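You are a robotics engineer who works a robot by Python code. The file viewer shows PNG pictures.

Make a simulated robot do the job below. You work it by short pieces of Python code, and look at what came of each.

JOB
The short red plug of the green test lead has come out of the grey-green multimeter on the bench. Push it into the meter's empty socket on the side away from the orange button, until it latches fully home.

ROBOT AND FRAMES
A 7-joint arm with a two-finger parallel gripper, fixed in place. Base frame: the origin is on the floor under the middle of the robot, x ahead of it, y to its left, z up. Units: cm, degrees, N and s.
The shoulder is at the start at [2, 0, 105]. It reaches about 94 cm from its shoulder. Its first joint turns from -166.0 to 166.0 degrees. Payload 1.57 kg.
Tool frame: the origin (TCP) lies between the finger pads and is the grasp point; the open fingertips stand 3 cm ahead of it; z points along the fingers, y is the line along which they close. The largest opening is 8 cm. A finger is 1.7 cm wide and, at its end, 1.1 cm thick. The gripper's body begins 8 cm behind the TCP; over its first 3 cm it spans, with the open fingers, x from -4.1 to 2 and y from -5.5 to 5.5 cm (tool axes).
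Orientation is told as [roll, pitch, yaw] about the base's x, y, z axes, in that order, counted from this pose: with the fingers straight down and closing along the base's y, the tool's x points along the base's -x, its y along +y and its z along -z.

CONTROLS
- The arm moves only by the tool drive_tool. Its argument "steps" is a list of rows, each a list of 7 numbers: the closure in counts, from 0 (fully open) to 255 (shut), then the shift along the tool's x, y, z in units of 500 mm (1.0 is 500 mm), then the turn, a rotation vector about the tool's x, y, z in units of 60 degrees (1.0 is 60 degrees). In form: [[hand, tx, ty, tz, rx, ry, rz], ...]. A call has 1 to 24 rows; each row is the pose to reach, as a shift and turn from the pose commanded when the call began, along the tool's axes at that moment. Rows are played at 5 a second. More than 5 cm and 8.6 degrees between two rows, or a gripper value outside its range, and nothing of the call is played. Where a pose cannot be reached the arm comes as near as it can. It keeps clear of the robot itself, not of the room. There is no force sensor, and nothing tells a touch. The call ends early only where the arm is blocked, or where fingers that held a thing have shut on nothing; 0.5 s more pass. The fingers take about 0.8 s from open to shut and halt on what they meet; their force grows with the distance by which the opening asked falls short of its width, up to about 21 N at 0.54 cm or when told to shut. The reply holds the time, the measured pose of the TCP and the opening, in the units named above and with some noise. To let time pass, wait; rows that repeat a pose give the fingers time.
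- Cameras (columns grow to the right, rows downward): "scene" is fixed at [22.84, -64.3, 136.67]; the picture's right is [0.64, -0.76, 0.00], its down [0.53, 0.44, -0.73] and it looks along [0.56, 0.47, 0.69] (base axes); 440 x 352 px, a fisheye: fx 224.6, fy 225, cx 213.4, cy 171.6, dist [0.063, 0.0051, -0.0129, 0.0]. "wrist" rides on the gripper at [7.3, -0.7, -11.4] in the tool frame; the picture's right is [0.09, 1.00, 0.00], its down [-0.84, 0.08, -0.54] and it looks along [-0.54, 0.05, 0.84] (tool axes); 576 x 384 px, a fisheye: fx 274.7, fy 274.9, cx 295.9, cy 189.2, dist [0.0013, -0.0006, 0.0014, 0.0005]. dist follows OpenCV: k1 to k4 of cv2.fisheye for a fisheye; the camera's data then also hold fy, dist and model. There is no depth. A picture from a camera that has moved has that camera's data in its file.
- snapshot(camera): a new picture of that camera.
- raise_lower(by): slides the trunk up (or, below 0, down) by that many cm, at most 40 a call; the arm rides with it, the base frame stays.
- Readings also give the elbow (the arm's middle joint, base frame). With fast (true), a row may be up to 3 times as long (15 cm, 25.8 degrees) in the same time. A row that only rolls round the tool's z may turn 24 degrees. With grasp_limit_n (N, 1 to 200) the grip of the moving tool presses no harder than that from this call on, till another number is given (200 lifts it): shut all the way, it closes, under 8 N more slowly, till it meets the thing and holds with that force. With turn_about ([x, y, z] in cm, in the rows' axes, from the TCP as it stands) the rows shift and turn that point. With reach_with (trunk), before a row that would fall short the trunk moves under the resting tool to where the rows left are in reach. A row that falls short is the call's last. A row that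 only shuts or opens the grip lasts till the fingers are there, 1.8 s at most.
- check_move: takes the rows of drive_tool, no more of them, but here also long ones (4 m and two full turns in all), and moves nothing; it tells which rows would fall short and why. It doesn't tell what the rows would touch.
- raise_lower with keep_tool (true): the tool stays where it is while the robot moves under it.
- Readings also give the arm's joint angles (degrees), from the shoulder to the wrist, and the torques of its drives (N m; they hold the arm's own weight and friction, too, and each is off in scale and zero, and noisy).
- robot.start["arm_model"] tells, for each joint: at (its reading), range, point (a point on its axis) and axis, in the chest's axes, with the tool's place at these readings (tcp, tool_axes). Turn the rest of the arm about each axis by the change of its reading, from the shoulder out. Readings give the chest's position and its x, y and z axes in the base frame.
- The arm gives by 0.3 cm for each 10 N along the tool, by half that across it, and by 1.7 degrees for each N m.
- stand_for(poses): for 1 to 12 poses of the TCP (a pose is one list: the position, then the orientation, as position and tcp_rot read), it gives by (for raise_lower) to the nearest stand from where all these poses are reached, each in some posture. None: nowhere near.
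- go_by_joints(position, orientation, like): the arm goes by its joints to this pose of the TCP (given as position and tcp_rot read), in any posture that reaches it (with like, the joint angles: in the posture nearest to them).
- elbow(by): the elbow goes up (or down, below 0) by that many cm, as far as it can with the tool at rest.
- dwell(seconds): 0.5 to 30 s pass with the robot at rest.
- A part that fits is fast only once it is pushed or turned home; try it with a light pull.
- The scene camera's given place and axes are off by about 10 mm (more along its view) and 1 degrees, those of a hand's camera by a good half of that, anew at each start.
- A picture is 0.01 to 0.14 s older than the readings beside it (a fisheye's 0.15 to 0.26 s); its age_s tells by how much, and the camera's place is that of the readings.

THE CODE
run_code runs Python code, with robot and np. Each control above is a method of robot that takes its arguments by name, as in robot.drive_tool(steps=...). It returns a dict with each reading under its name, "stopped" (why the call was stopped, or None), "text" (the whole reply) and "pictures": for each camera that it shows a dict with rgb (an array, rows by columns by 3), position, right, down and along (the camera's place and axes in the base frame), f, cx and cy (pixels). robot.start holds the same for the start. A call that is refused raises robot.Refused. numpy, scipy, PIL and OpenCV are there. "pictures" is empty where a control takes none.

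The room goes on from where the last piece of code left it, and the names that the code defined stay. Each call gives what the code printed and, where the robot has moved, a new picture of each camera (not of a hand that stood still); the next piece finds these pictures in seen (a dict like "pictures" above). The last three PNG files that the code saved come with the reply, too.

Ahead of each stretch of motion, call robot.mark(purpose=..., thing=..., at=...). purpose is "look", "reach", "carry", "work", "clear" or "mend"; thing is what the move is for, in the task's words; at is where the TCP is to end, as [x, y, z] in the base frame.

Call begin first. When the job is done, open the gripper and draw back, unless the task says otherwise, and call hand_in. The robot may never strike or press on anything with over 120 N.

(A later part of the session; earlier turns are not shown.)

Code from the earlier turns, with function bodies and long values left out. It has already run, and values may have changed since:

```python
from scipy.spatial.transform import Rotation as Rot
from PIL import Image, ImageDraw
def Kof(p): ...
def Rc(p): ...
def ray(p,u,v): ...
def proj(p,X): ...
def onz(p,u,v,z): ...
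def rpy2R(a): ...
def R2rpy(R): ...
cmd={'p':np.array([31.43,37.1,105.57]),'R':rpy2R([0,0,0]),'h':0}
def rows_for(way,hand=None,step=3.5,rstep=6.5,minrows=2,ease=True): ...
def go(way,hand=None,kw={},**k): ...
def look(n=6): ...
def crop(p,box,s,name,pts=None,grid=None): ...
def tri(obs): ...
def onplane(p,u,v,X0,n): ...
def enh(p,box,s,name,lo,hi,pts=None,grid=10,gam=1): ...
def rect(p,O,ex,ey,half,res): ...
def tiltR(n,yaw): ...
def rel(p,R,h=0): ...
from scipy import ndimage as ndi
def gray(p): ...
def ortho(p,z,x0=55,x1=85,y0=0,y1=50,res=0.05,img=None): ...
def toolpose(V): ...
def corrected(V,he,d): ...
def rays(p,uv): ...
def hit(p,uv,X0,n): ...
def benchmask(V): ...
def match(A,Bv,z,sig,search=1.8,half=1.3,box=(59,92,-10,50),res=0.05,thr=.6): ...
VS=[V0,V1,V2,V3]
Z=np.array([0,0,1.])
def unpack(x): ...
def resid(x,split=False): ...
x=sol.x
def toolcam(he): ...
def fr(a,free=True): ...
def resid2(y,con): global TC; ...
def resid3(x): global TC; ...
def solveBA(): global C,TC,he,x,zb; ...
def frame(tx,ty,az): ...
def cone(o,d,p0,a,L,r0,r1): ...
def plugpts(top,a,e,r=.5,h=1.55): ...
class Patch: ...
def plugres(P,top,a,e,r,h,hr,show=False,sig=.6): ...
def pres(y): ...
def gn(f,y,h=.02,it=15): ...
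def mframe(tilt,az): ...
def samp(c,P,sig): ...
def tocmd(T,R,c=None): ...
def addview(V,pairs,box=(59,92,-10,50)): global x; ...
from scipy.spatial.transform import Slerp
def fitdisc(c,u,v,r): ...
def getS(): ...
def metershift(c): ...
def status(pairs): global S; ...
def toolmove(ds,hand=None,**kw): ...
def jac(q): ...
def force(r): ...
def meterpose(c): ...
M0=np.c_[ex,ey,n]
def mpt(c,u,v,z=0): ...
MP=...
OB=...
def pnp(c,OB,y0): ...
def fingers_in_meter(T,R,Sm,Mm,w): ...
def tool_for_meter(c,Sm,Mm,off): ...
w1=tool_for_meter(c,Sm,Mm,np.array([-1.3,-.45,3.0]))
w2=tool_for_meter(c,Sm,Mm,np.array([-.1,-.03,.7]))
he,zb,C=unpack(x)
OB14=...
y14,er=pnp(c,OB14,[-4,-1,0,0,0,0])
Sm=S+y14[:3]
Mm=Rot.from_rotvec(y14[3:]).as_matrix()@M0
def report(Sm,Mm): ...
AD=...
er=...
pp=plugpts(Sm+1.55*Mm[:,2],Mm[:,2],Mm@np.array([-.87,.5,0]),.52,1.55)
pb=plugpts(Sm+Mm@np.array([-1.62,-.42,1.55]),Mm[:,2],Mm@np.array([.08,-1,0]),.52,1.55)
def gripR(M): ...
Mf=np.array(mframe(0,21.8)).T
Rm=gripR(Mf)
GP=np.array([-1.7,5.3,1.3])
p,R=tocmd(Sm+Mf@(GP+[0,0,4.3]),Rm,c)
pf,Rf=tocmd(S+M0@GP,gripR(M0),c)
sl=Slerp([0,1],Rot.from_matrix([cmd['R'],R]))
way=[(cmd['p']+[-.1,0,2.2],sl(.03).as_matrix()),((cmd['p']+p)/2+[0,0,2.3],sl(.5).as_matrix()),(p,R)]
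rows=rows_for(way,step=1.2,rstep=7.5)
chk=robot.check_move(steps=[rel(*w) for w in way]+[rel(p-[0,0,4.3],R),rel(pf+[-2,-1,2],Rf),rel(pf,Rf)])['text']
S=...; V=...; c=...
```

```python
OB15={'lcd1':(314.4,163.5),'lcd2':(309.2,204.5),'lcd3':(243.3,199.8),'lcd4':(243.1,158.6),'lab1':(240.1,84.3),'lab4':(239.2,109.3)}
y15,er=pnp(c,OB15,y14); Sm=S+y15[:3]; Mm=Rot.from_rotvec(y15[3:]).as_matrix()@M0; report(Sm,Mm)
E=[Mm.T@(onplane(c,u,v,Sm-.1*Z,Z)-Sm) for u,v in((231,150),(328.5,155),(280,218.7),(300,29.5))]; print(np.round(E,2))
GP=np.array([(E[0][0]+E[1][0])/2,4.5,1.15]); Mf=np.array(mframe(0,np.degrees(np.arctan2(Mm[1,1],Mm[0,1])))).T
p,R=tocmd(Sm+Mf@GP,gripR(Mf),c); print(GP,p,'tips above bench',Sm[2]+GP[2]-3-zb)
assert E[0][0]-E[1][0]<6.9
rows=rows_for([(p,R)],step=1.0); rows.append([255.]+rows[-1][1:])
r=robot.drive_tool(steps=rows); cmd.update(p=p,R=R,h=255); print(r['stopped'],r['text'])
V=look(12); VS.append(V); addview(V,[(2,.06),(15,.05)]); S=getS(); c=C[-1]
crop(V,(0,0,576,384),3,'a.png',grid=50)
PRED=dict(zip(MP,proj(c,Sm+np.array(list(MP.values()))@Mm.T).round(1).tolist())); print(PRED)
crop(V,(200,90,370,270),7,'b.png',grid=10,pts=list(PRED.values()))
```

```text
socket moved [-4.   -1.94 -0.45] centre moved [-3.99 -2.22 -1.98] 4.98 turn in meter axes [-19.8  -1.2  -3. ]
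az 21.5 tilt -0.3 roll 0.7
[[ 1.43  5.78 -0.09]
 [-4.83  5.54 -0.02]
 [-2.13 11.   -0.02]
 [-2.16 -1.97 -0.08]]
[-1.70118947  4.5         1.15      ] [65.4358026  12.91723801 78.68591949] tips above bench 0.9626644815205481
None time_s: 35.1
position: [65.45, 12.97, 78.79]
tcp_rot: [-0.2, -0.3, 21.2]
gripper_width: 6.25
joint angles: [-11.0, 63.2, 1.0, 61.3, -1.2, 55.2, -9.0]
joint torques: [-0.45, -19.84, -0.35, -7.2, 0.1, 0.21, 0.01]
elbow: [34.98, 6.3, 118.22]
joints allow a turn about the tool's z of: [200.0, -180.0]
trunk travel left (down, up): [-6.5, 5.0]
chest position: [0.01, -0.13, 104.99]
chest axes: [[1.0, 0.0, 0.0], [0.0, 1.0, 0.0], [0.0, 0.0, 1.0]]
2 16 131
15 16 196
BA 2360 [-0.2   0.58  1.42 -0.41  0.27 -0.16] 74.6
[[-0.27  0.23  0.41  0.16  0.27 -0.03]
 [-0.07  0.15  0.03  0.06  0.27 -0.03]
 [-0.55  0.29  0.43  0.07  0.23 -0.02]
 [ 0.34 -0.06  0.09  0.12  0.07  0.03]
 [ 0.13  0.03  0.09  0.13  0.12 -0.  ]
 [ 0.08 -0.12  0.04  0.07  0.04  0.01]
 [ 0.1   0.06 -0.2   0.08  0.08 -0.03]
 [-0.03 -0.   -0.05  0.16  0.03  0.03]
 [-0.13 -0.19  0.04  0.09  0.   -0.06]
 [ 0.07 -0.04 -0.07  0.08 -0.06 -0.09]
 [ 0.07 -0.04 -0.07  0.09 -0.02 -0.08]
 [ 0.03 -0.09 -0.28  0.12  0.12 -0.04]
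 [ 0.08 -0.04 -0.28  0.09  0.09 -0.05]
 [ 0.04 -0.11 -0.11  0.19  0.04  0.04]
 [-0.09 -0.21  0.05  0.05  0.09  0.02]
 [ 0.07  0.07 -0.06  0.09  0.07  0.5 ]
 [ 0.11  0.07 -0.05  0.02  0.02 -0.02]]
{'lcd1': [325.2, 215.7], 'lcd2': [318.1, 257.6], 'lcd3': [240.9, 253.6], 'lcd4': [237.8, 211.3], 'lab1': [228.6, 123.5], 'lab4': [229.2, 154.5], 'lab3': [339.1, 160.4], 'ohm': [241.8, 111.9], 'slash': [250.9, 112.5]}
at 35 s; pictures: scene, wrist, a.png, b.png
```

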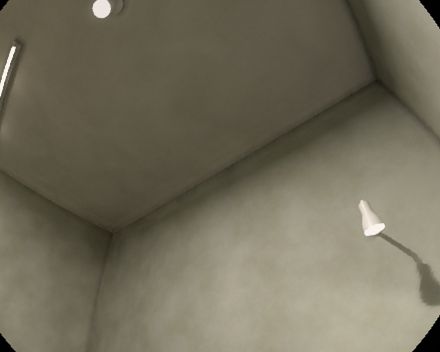

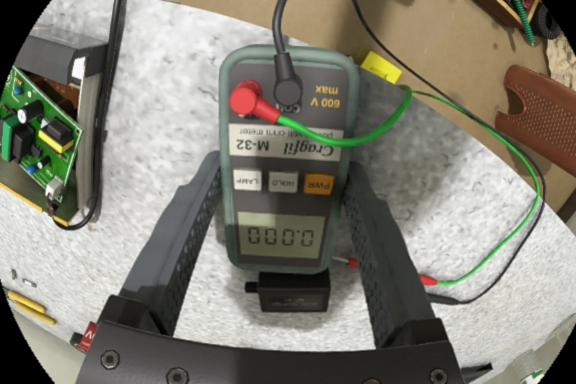

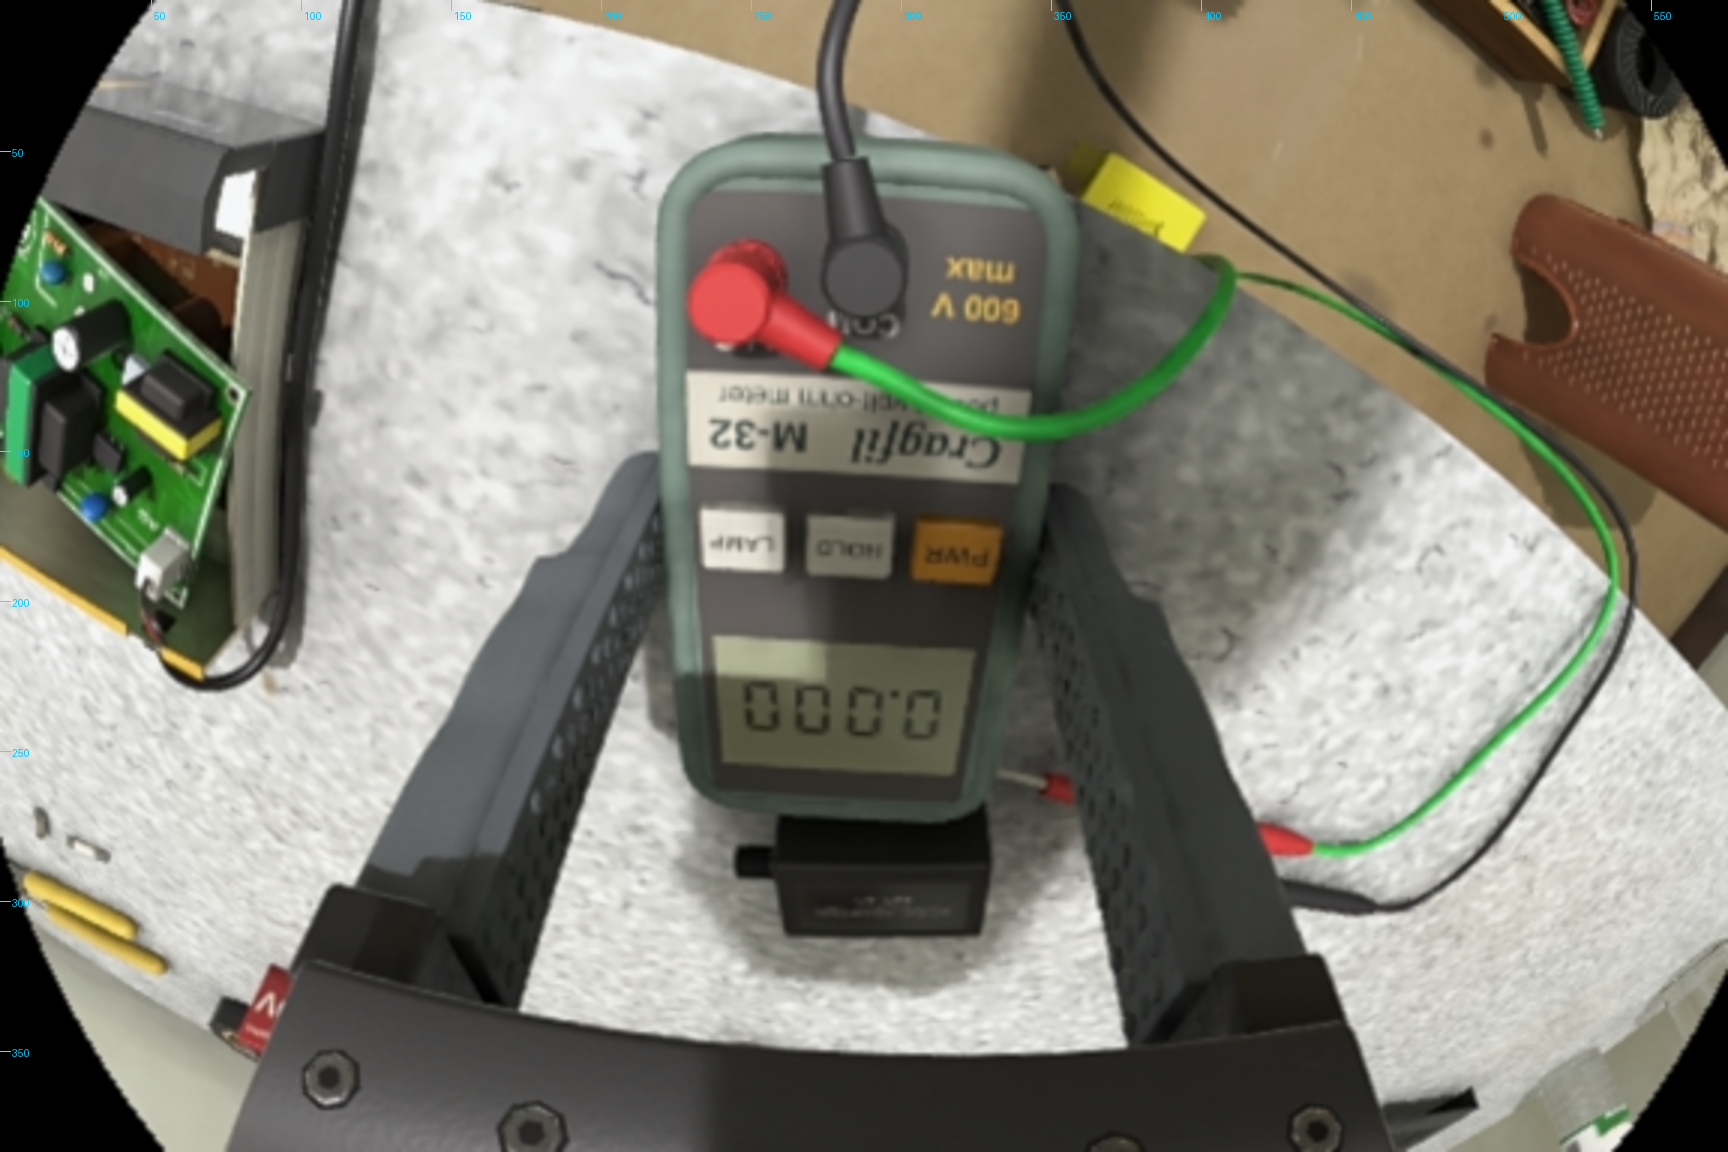

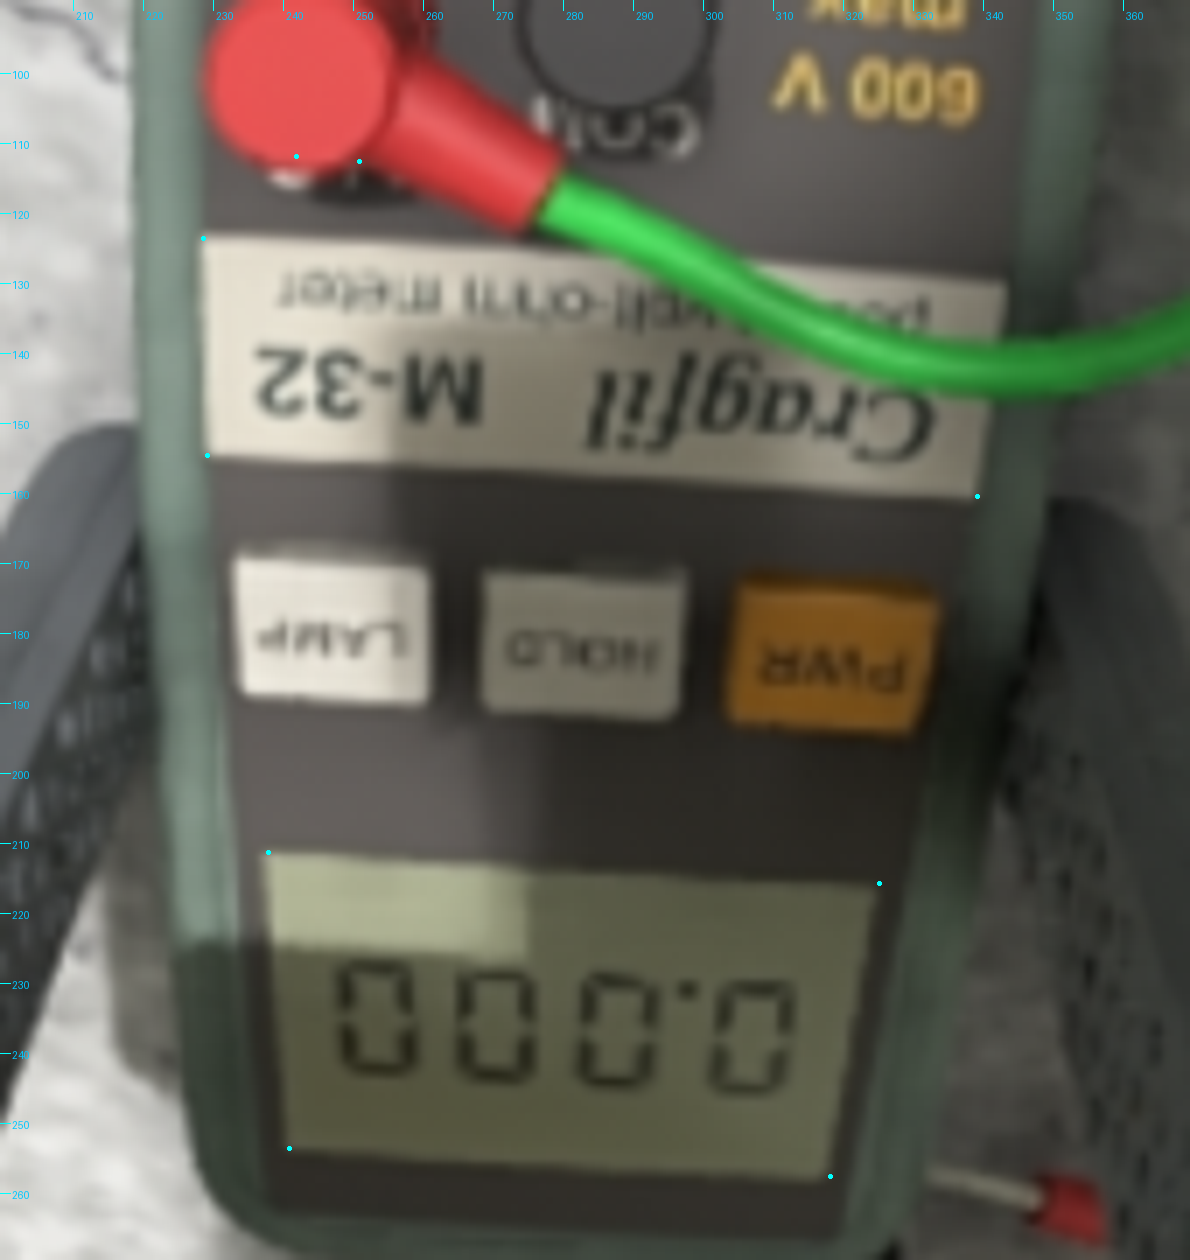

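```python
Mm=Mf.copy(); cG=len(VS)-1; SmT=c['TR'].T@(Sm-c['T']); MmT=c['TR'].T@Mm
w0=(cmd['p']+[0,0,.9],cmd['R'])
w1=tool_for_meter(c,Sm,Mm,np.array([-3.3,-1.55,1.3])); w2=tool_for_meter(c,Sm,Mm,np.array([-.6,-.28,1.15])); w3=tool_for_meter(c,Sm,Mm,np.array([0,0,.4]))
robot.mark(purpose='mend',thing='multimeter, back onto the adapter it leaned on',at=[float(v) for v in w3[0]-[0,0,.4]])
r=go([w0,w1,w2,w3],step=.9,rstep=5)
V=look(12); VS.append(V); addview(V,[(2,.06),(15,.05),(6,.06)]); S=getS(); c=C[-1]
Sm=c['T']+c['TR']@SmT; Mm=c['TR']@MmT; report(Sm,Mm)
crop(V,(0,0,576,384),3,'a.png',grid=50)
crop(V,(200,90,370,270),7,'b.png',grid=10,pts=list(PRED.values()))
```

```text
12 rows; stopped: None
time_s: 37.9
position: [68.68, 14.85, 81.0]
tcp_rot: [0.3, -19.7, 24.4]
gripper_width: 6.25
joint angles: [-7.6, 56.3, 5.7, 74.1, 0.5, 30.7, -14.8]
joint torques: [-0.5, -20.71, 0.48, -7.31, 0.19, -0.58, 0.05]
elbow: [33.49, 4.61, 122.19]
joints allow a turn about the tool's z of: [220.0, -190.0]
trunk travel left (down, up): [-6.5, 5.0]
chest position: [0.02, -0.13, 104.99]
chest axes: [[1.0, 0.0, -0.0002], [0.0, 1.0, 0.0], [0.0002, 0.0, 1.0]]
cmd [68.66 14.78 80.97] [  0.1 -19.7  24.3]
2 17 151
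15 17 143
6 17 71
BA 2499 [-0.2   0.58  1.42 -0.41  0.27 -0.13] 74.61
[[-0.25  0.24  0.43  0.16  0.27 -0.03]
 [-0.06  0.16  0.03  0.06  0.27 -0.03]
 [-0.54  0.29  0.44  0.08  0.23 -0.02]
 [ 0.35 -0.06  0.09  0.12  0.07  0.03]
 [ 0.14  0.03  0.1   0.13  0.12 -0.  ]
 [ 0.09 -0.12  0.05  0.07  0.05  0.01]
 [ 0.1   0.06 -0.2   0.08  0.08 -0.03]
 [-0.02 -0.   -0.05  0.15  0.03  0.03]
 [-0.12 -0.19  0.05  0.09 -0.   -0.06]
 [ 0.08 -0.04 -0.07  0.08 -0.07 -0.09]
 [ 0.08 -0.04 -0.07  0.09 -0.02 -0.07]
 [ 0.04 -0.09 -0.28  0.12  0.12 -0.04]
 [ 0.09 -0.04 -0.27  0.08  0.09 -0.05]
 [ 0.05 -0.11 -0.1   0.19  0.03  0.04]
 [-0.09 -0.21  0.06  0.05  0.09  0.02]
 [ 0.08  0.06 -0.05  0.1   0.06  0.51]
 [ 0.12  0.06 -0.05  0.03  0.01 -0.01]
 [-0.14 -0.   -0.09  0.16  0.11 -0.03]]
socket moved [-0.15 -0.03  0.4 ] centre moved [-0.16 -0.02  0.4 ] 0.43 turn in meter axes [-0.2  0.3  0. ]
az 24.7 tilt 19.3 roll -0.2
at 38 s; pictures: scene, wrist, a.png, b.png
```

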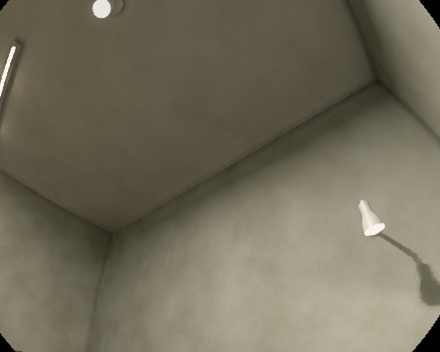

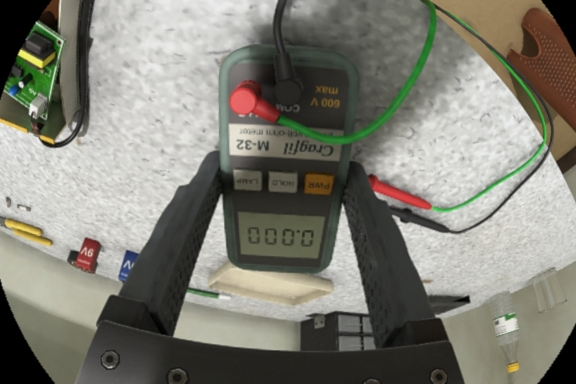

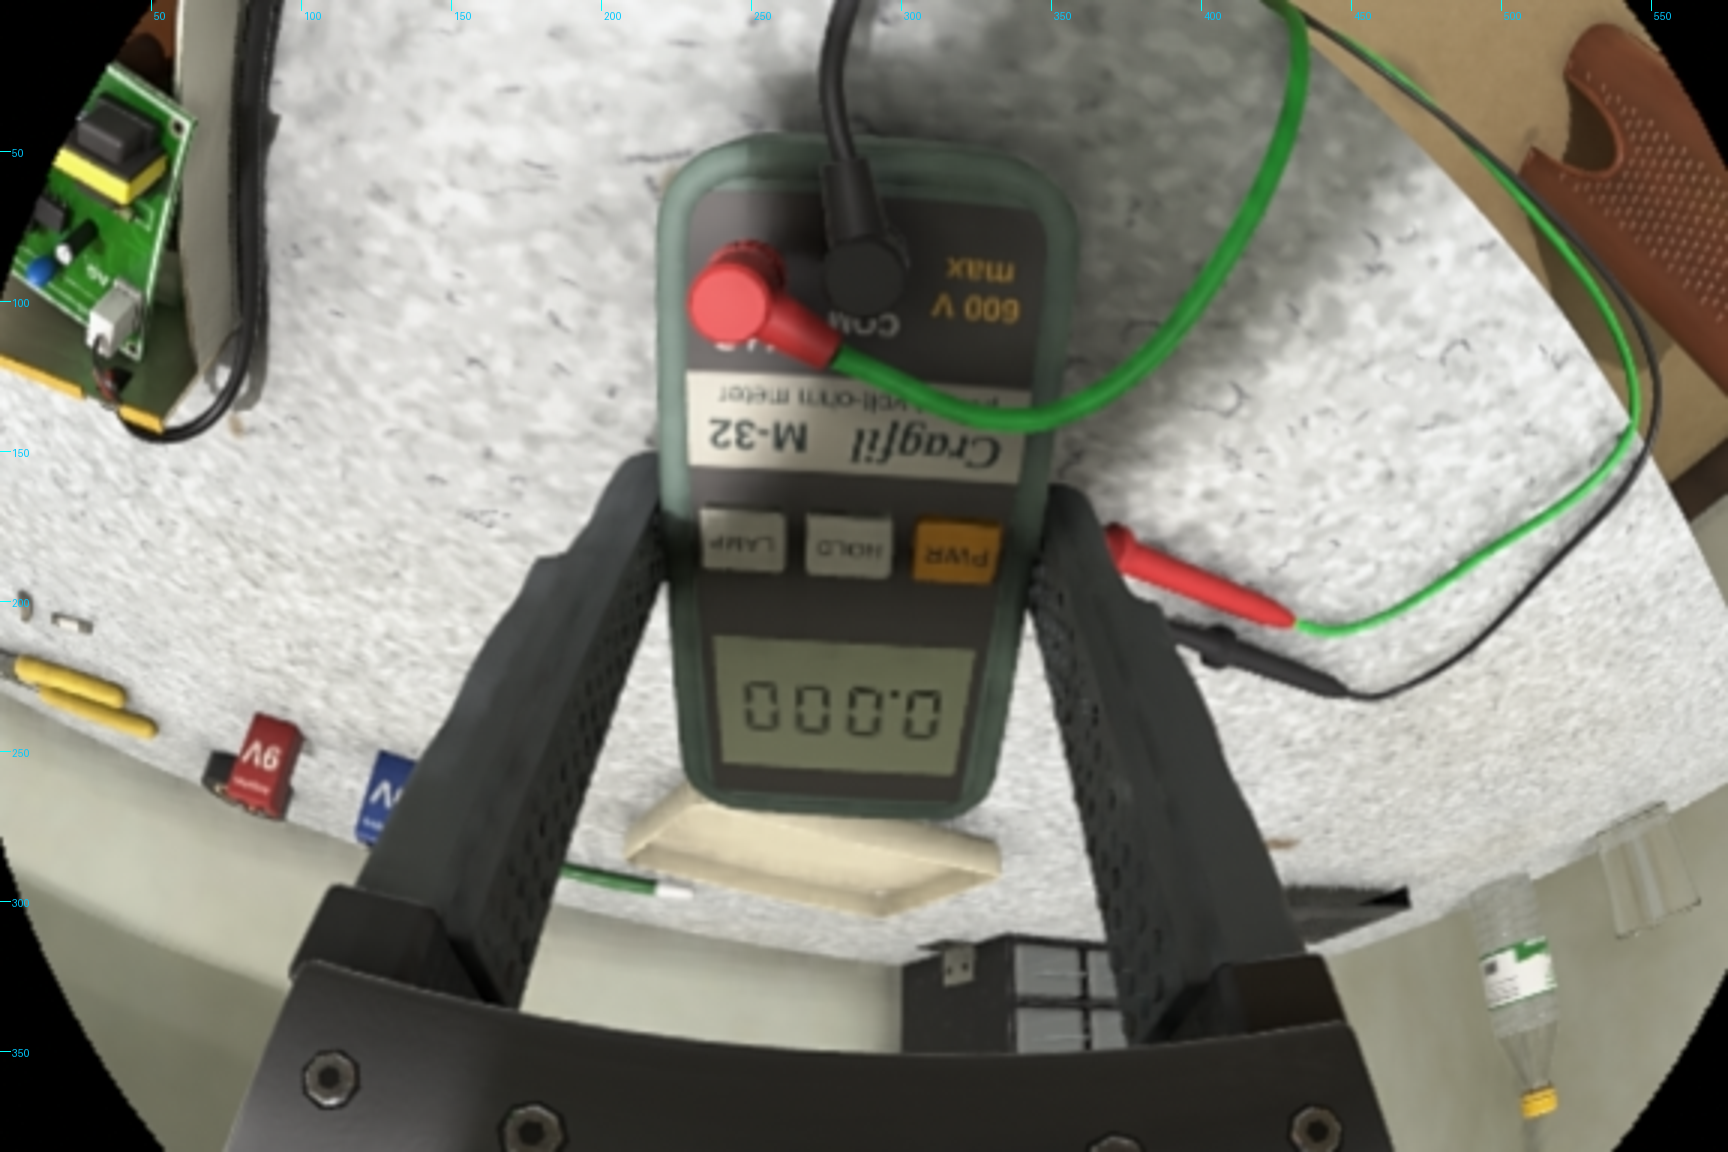

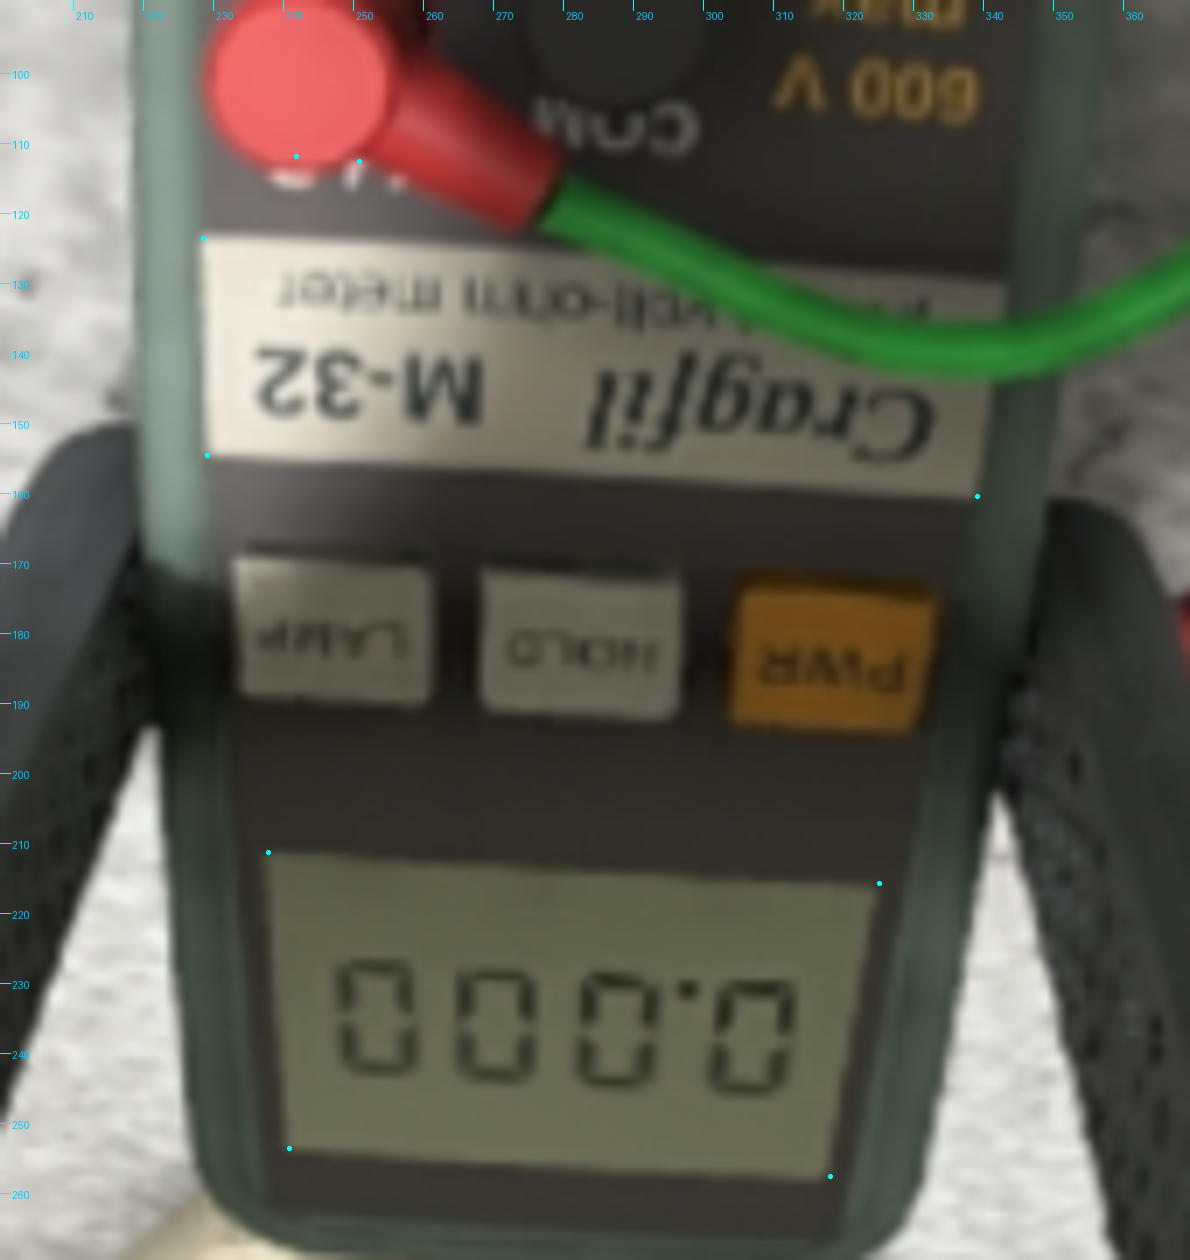

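```python
p=cmd['p']+np.array([.12,.03,-.5]); R=cmd['R']
rows=[rel(cmd['p']+np.array(d),R,255) for d in([.1,.03,-.18],[.12,.03,-.36],[.12,.03,-.5],[.12,.03,-.5])]; rows.append([0.]+rows[-1][1:])
r=robot.drive_tool(steps=rows); cmd.update(p=p,h=0); print(r['stopped'],r['text'])
V=look(16); VS.append(V); addview(V,[(2,.06),(17,.05)]); S=getS(); c=C[-1]
P18=dict(zip(MP,proj(c,S+np.array(list(MP.values()))@M0.T).round(1).tolist())); print(P18)
crop(V,(0,0,576,384),3,'a.png',grid=50)
crop(V,(195,40,375,280),6,'b.png',grid=10,pts=list(P18.values()))
```

```text
None time_s: 39.3
position: [68.75, 14.94, 80.44]
tcp_rot: [0.0, -19.7, 24.4]
gripper_width: 7.99
joint angles: [-7.9, 57.0, 5.5, 73.7, 0.4, 30.3, -14.6]
joint torques: [-0.66, -19.79, 0.35, -6.27, 0.1, -0.46, 0.06]
elbow: [33.92, 4.87, 121.5]
joints allow a turn about the tool's z of: [220.0, -190.0]
trunk travel left (down, up): [-6.5, 5.0]
chest position: [0.01, -0.12, 104.99]
chest axes: [[1.0, 0.0, 0.0], [0.0, 1.0, -0.0002], [0.0, 0.0002, 1.0]]
2 18 123
17 18 187
BA 2614 [-0.2   0.58  1.42 -0.42  0.27 -0.12] 74.62
[[-0.23  0.24  0.43  0.15  0.26 -0.02]
 [-0.04  0.16  0.04  0.04  0.26 -0.02]
 [-0.53  0.3   0.44  0.06  0.23 -0.01]
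 [ 0.36 -0.06  0.1   0.13  0.06  0.04]
 [ 0.15  0.03  0.11  0.14  0.11  0.01]
 [ 0.1  -0.12  0.06  0.07  0.03  0.02]
 [ 0.11  0.07 -0.19  0.08  0.06 -0.02]
 [-0.01  0.   -0.04  0.16  0.02  0.04]
 [-0.12 -0.18  0.06  0.09 -0.02 -0.05]
 [ 0.09 -0.04 -0.05  0.08 -0.08 -0.08]
 [ 0.09 -0.04 -0.05  0.09 -0.04 -0.07]
 [ 0.05 -0.08 -0.27  0.12  0.11 -0.03]
 [ 0.1  -0.03 -0.26  0.09  0.07 -0.04]
 [ 0.06 -0.1  -0.09  0.19  0.02  0.05]
 [-0.08 -0.21  0.07  0.05  0.07  0.03]
 [ 0.09  0.07 -0.04  0.08  0.05  0.51]
 [ 0.13  0.07 -0.04  0.02  0.   -0.  ]
 [-0.13  0.   -0.08  0.15  0.1  -0.03]
 [-0.15 -0.09 -0.18  0.41  0.24 -0.09]]
{'lcd1': [325.7, 220.4], 'lcd2': [318.5, 262.7], 'lcd3': [240.1, 258.5], 'lcd4': [236.7, 215.9], 'lab1': [226.8, 126.6], 'lab4': [227.6, 158.3], 'lab3': [339.9, 164.2], 'ohm': [240.2, 114.8], 'slash': [249.5, 115.3]}
at 39 s; pictures: scene, wrist, a.png, b.png
```

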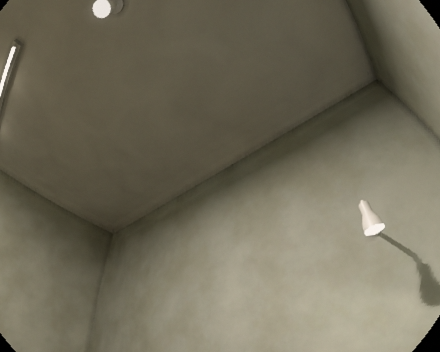

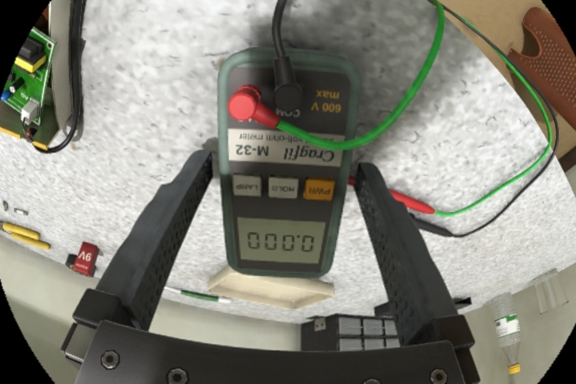

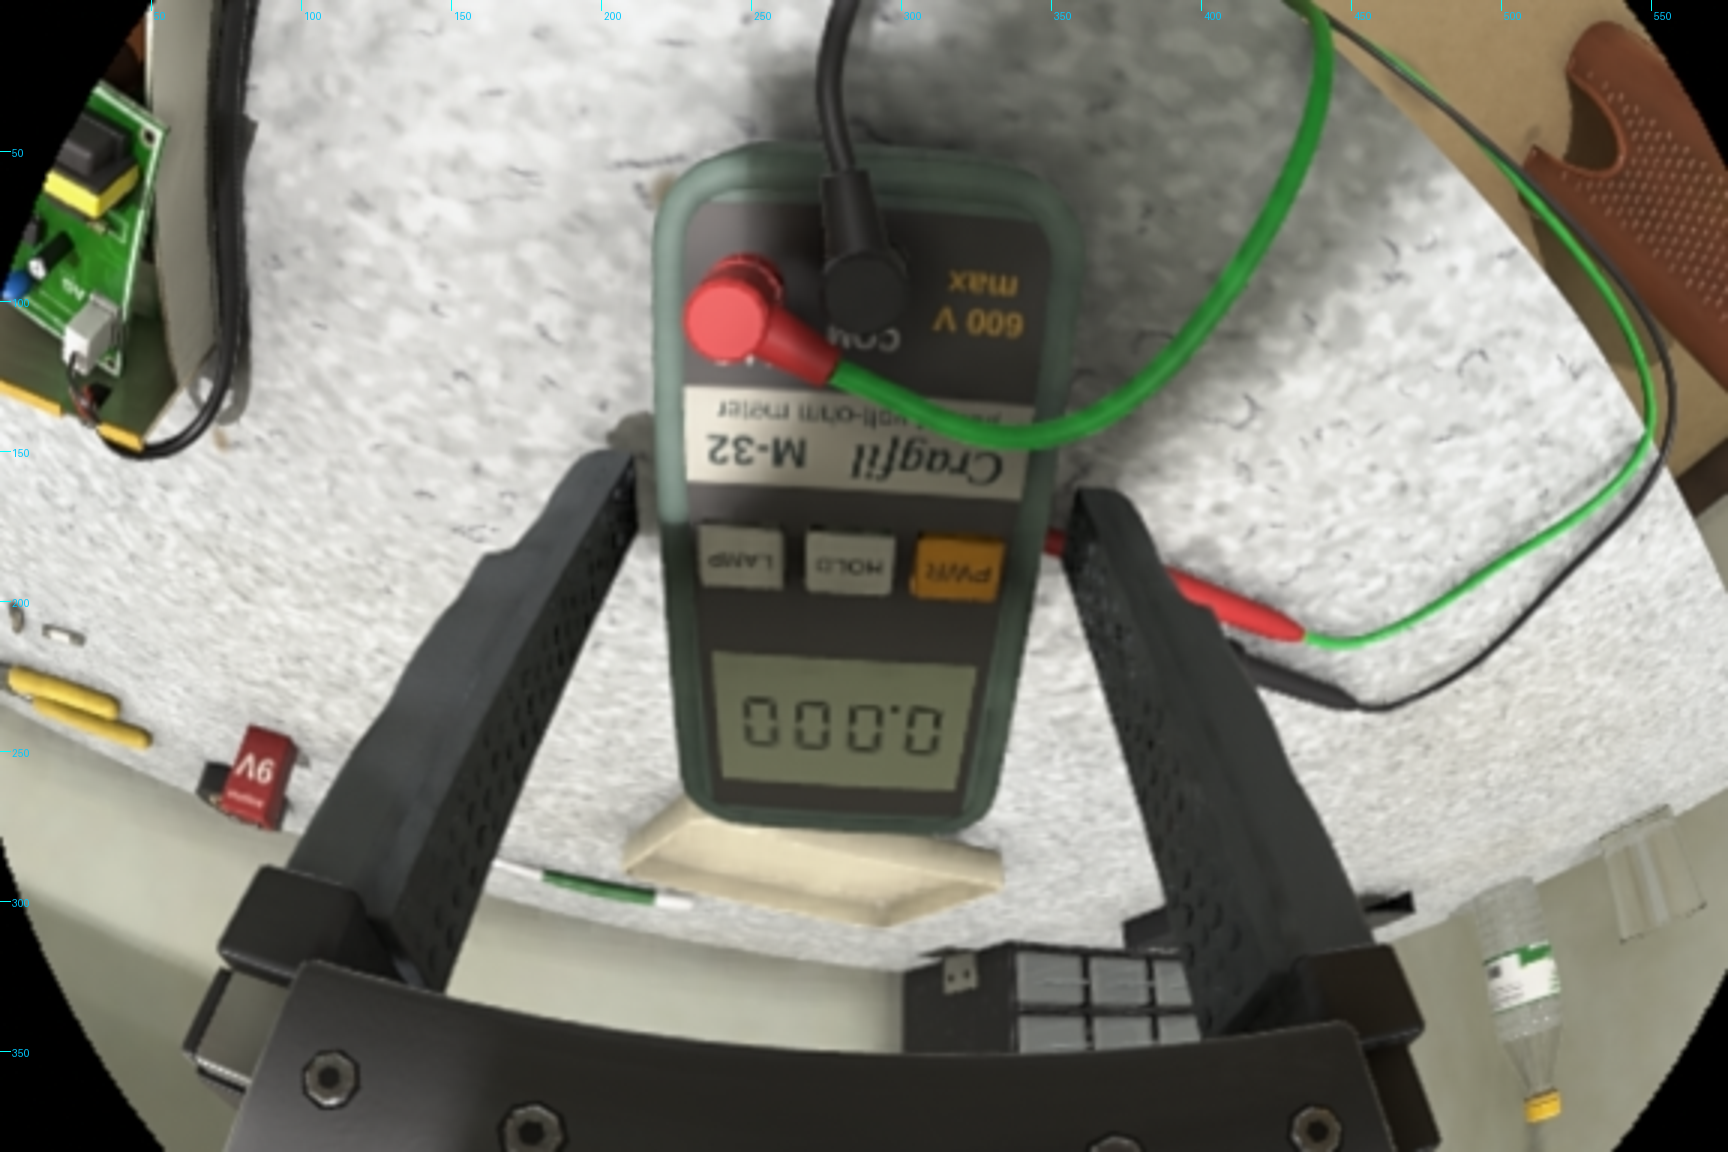

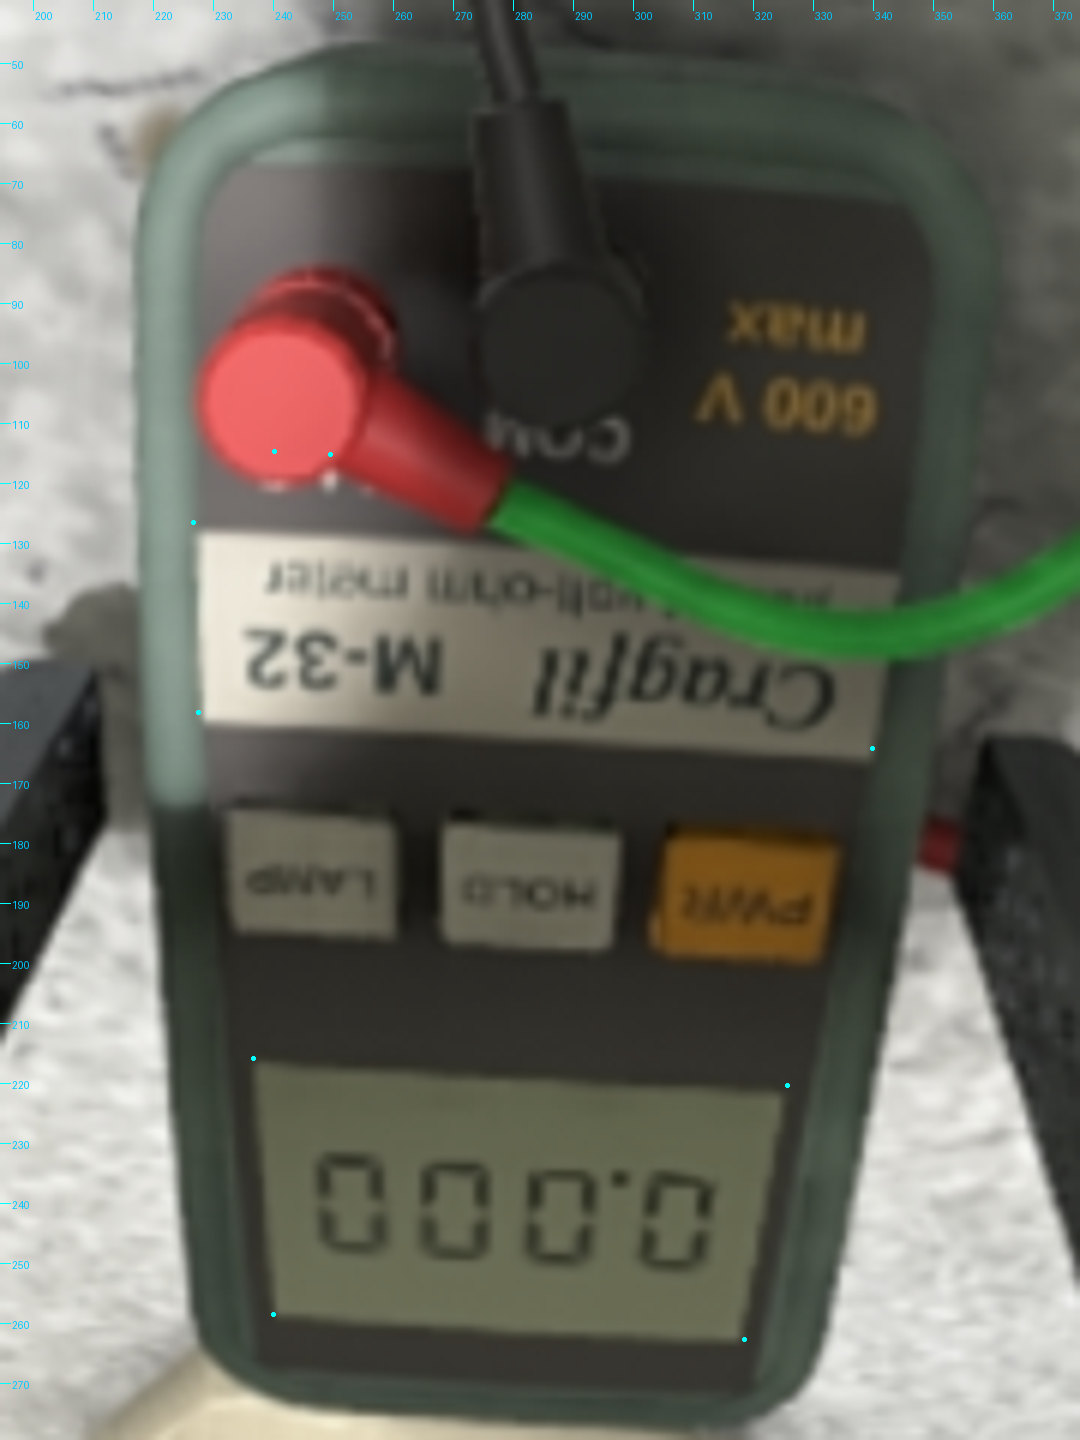

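```python
from scipy.optimize import minimize
def inmeter(c,OBs,y0):
    y,er=pnp(c,OBs,y0); Sx=S+y[:3]; Mx=Rot.from_rotvec(y[3:]).as_matrix()@M0
    q=dict(c); q['position']=Mx.T@(c['position']-Sx); q['right'],q['down'],q['along']=(Mx.T@Rc(c)).T; return q,Sx,Mx
def movecam(q,y):
    Rr=Rot.from_rotvec(y[3:]/6).as_matrix(); o=dict(q); o['position']=Rr@(q['position']-[-1.7,4,0])+[-1.7,4,0]+y[:3]; o['right'],o['down'],o['along']=(Rr@Rc(q)).T; return o
OB18={'lcd1':(325.3,221.6),'lcd2':(318.2,263.3),'lcd3':(240.3,258.8),'lcd4':(237,216.5),'lab1':(227.6,128.2),'lab4':(228.3,159.7)}
q18,Sx,Mx=inmeter(C[18],OB18,np.zeros(6)); report(Sx,Mx)
q16=inmeter(C[16],{k:PRED[k] for k in OB18},y14)[0]
Q={'pressed':inmeter(C[10],dict(zip(MP,proj(C[10],S+np.array(list(MP.values()))@M0.T))),np.zeros(6))[0],'hanging':inmeter(C[13],OB,[-6,-2,8,0,0,0])[0],'dropped':inmeter(C[14],OB14,y14)[0],'back':q18}
hp=lambda a,s:(lambda b:(b/b.std()).ravel())(ndi.gaussian_filter(a.reshape(s),1.2)-ndi.gaussian_filter(a.reshape(s),6))
for k in Q:
    pats=[(.3,2.2,.45,.95),(-.5,7.9,1.2,1.9),(-2.8,7.9,1.1,1.9)]+([(0.3,.92,.3,.28)] if k in('hanging','dropped') else [])+([(-2.6,2.65,1.2,.5)] if k in('hanging','back') else [])
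    Ps=[];sh=[];rf=[]
    for cx_,cy_,hw,hh in pats:
        gx,gy=np.meshgrid(np.arange(-hw,hw,.04),np.arange(-hh,hh,.04)); P=np.c_[cx_+gx.ravel(),cy_+gy.ravel(),0*gx.ravel()]; Ps.append(P); sh.append(gx.shape)
        rf.append(hp(samp(C[6],S+P@M0.T,0) if cy_<1 else samp(q16,P,0),gx.shape))
    G=ndi.spline_filter(np.log(gray(Q[k])+5))
    def f(y):
        o=movecam(Q[k],y); return np.concatenate([hp(ndi.map_coordinates(G,proj(o,P).T[::-1],prefilter=False),s)-r_ for P,s,r_ in zip(Ps,sh,rf)])
    y,rms=gn(f,np.zeros(6),h=.01); Q[k]=movecam(Q[k],y); print(k,y.round(2),round(rms,2))
print('red top',tri([(Q['dropped'],417.9,181.2),(Q['back'],241,107.2),(q16,242.3,102)]))
print('black top',tri([(Q['dropped'],425.2,202.8),(Q['back'],288.2,97.5),(q16,287.4,92)]))
ims=[]
for k,q in Q.items():
    u,v=proj(q,[-.5,.2,1])[0].astype(int); e_=np.array([-.87,.5,0]); e_/=np.linalg.norm(e_)
    enh(q,(u-34,v-30,u+42,v+34),12,'a.png',0,200,gam=.75,pts=proj(q,plugpts(np.array([-.04,-.02,1.65]),Z,e_,.5,1.65))); ims.append(np.array(Image.open('a.png')))
Image.fromarray(np.vstack([np.hstack(ims[:2]),np.hstack(ims[2:])])).save('a.png')
```

```text
socket moved [ 0.1   0.07 -0.03] centre moved [ 0.11  0.07 -0.02] 0.13 turn in meter axes [-0.   0.3 -0.2]
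az 24.5 tilt 19.5 roll -0.3
pressed [ 0.02 -0.04  0.01  0.06 -0.05 -0.06] 0.37
hanging [ 0.04  0.    0.01  0.01  0.   -0.05] 0.39
dropped [ 0.04  0.01  0.   -0.   -0.01 -0.05] 0.41
back [ 0.02  0.    0.    0.03  0.04 -0.01] 0.3
red top (array([ 0.06002505, -0.0467306 ,  1.7639119 ]), [array([-0.3,  0.1]), array([ 0.2, -0.1]), array([-0.2, -0.4])])
black top (array([-1.54635197, -0.47550109,  1.70156451]), [array([ 0.1, -0. ]), array([-0.4,  0. ]), array([0.4, 0.1])])
at 39 s; pictures: a.png
```

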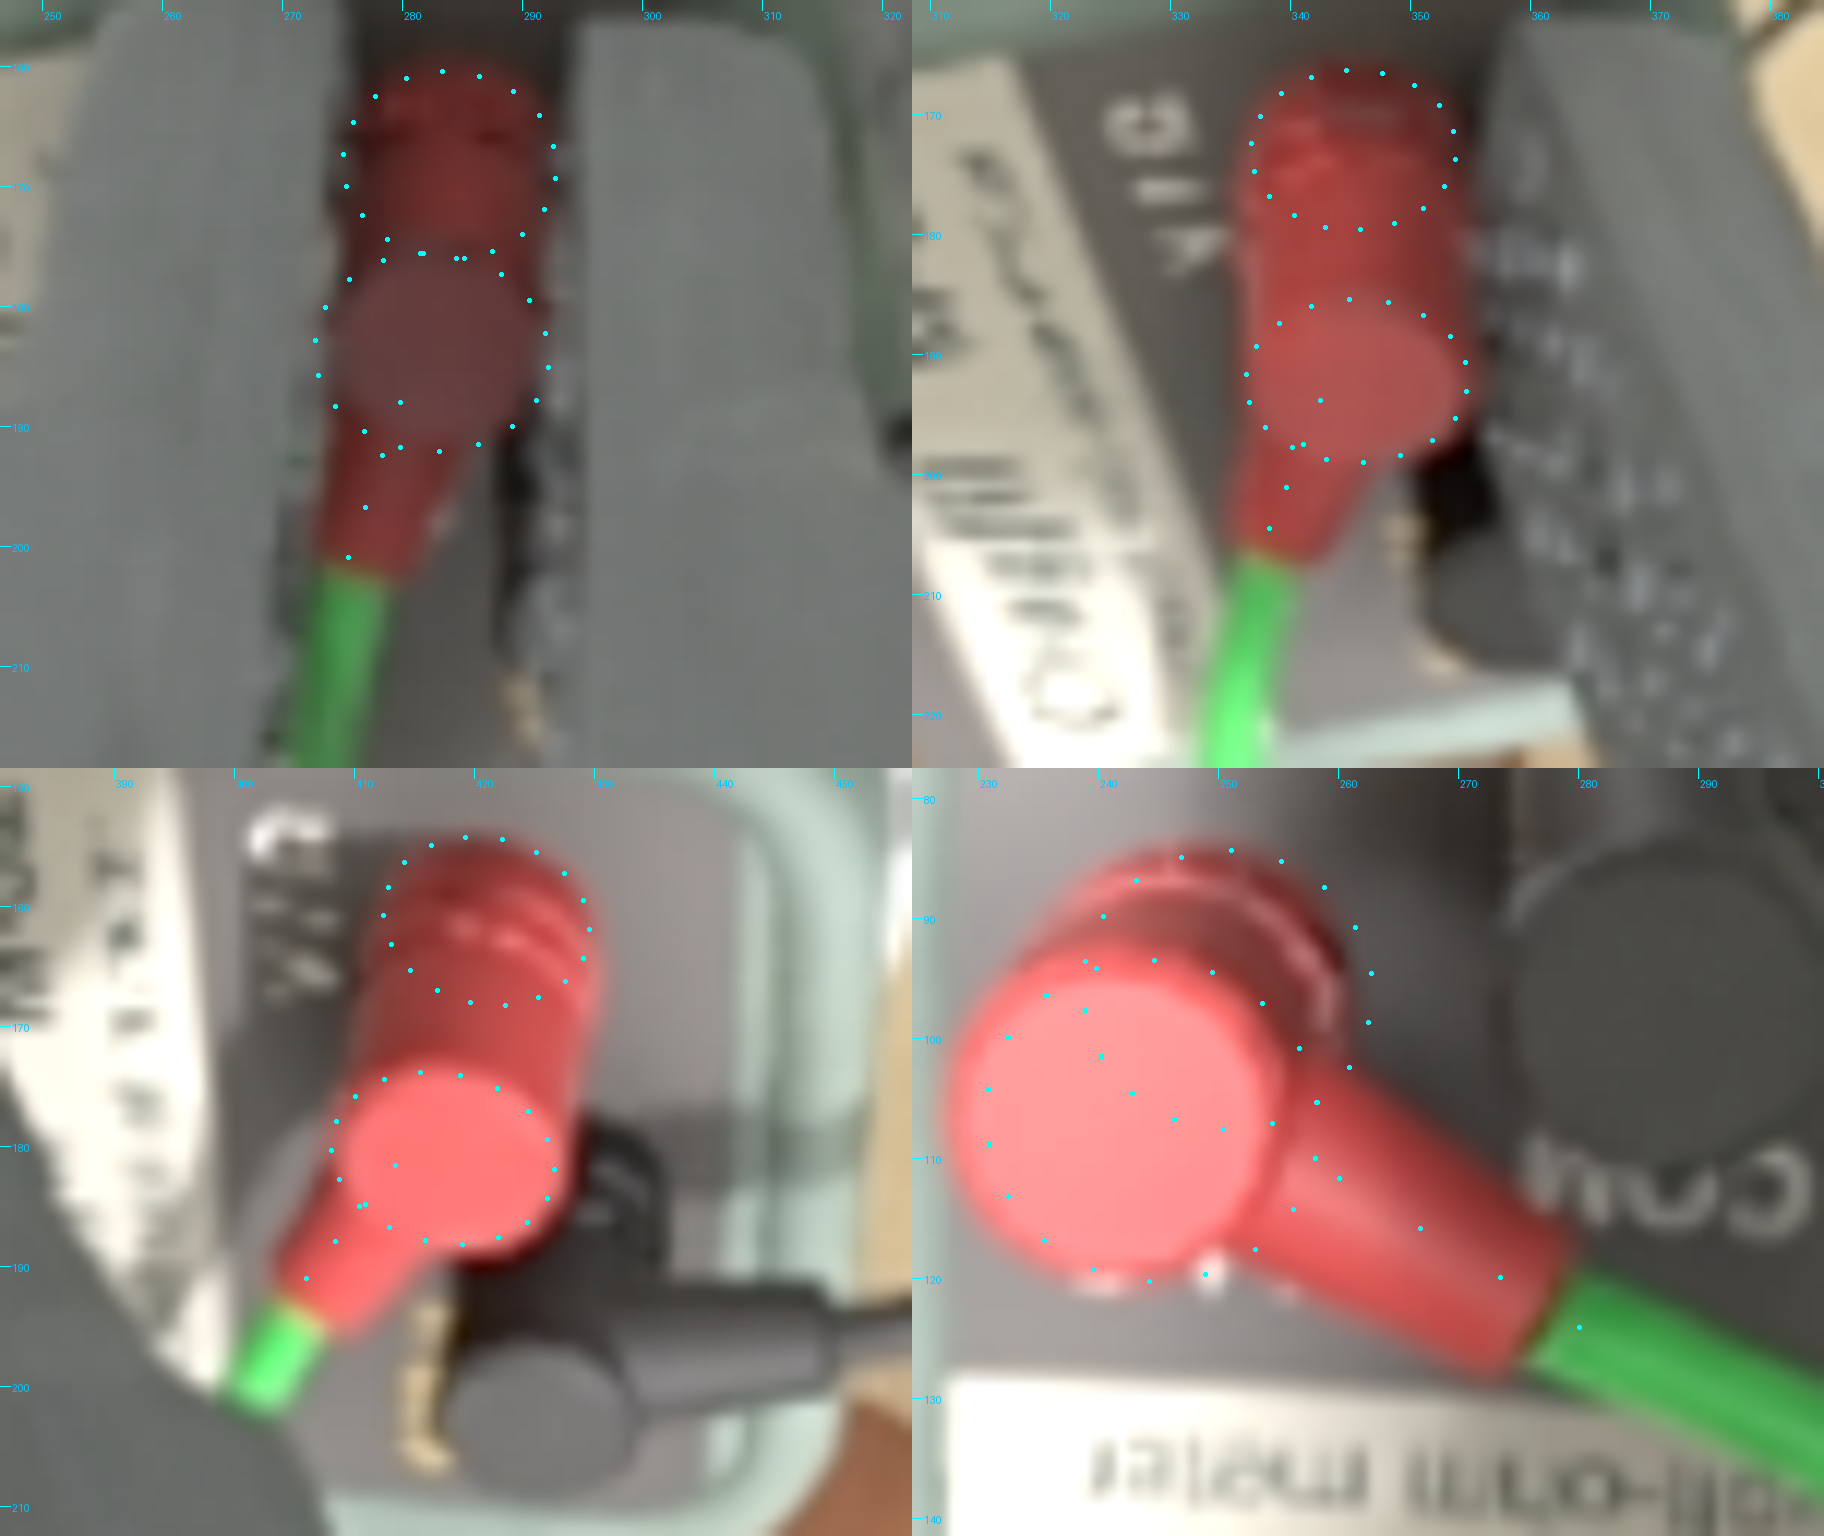

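```python
def junction(q,u,v):
    a=q['rgbf']; gr=a[...,1]-.5*(a[...,0]+a[...,2]); rg=a[...,1]-a[...,0]
    J=np.array([-1.15,.6,1.25]); d=proj(q,J+.3*np.array([-.88,.47,0]))[0]-proj(q,J)[0]; d/=np.linalg.norm(d); t=np.array([-d[1],d[0]]); p=np.array([u,v],float)
    sm=lambda im,P: ndi.map_coordinates(im,P.T[::-1],order=3)
    for _ in range(4):
        s=np.arange(-3,3.01,.05); w=sm(rg,p+np.outer(s,d)); p=p+d*s[np.abs(w-(w[0]+w[-1])/2).argmin()]
        s=np.arange(-7,7.01,.1); w=sm(gr,p+2.5*d+np.outer(s,t)); w=np.clip(w-.4*w.max(),0,None); p=p+t*(w@s)/w.sum()
    return p
JO={k:junction(Q[k],*uv) for k,uv in {'pressed':(275.9,202.3),'hanging':(338.2,207),'dropped':(405.2,194.2),'back':(277.8,123.5)}.items()}
J,er=tri([(Q[k],*JO[k]) for k in('dropped','back')]); print(J.round(3),er)
for k in Q: print(k,JO[k].round(2),'seen minus expected px',(JO[k]-proj(Q[k],J)[0]).round(2),' 1 mm of height =',(proj(Q[k],J+.1*Z)-proj(Q[k],J))[0].round(2))
```

```text
[-1.252  0.637  1.476] [array([ 0.8, -0.2]), array([0.1, 1.3])]
pressed [276.39 202.76] seen minus expected px [ 0.08 -0.14]  1 mm of height = [-0.13  1.09]
hanging [338.53 207.54] seen minus expected px [-0.83  0.25]  1 mm of height = [-0.02  1.25]
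dropped [405.81 194.33] seen minus expected px [-0.8   0.19]  1 mm of height = [-0.3   1.27]
back [277.49 123.33] seen minus expected px [-0.07 -1.27]  1 mm of height = [-0.12  0.91]
at 39 s; pictures: none, as the robot has not moved
```

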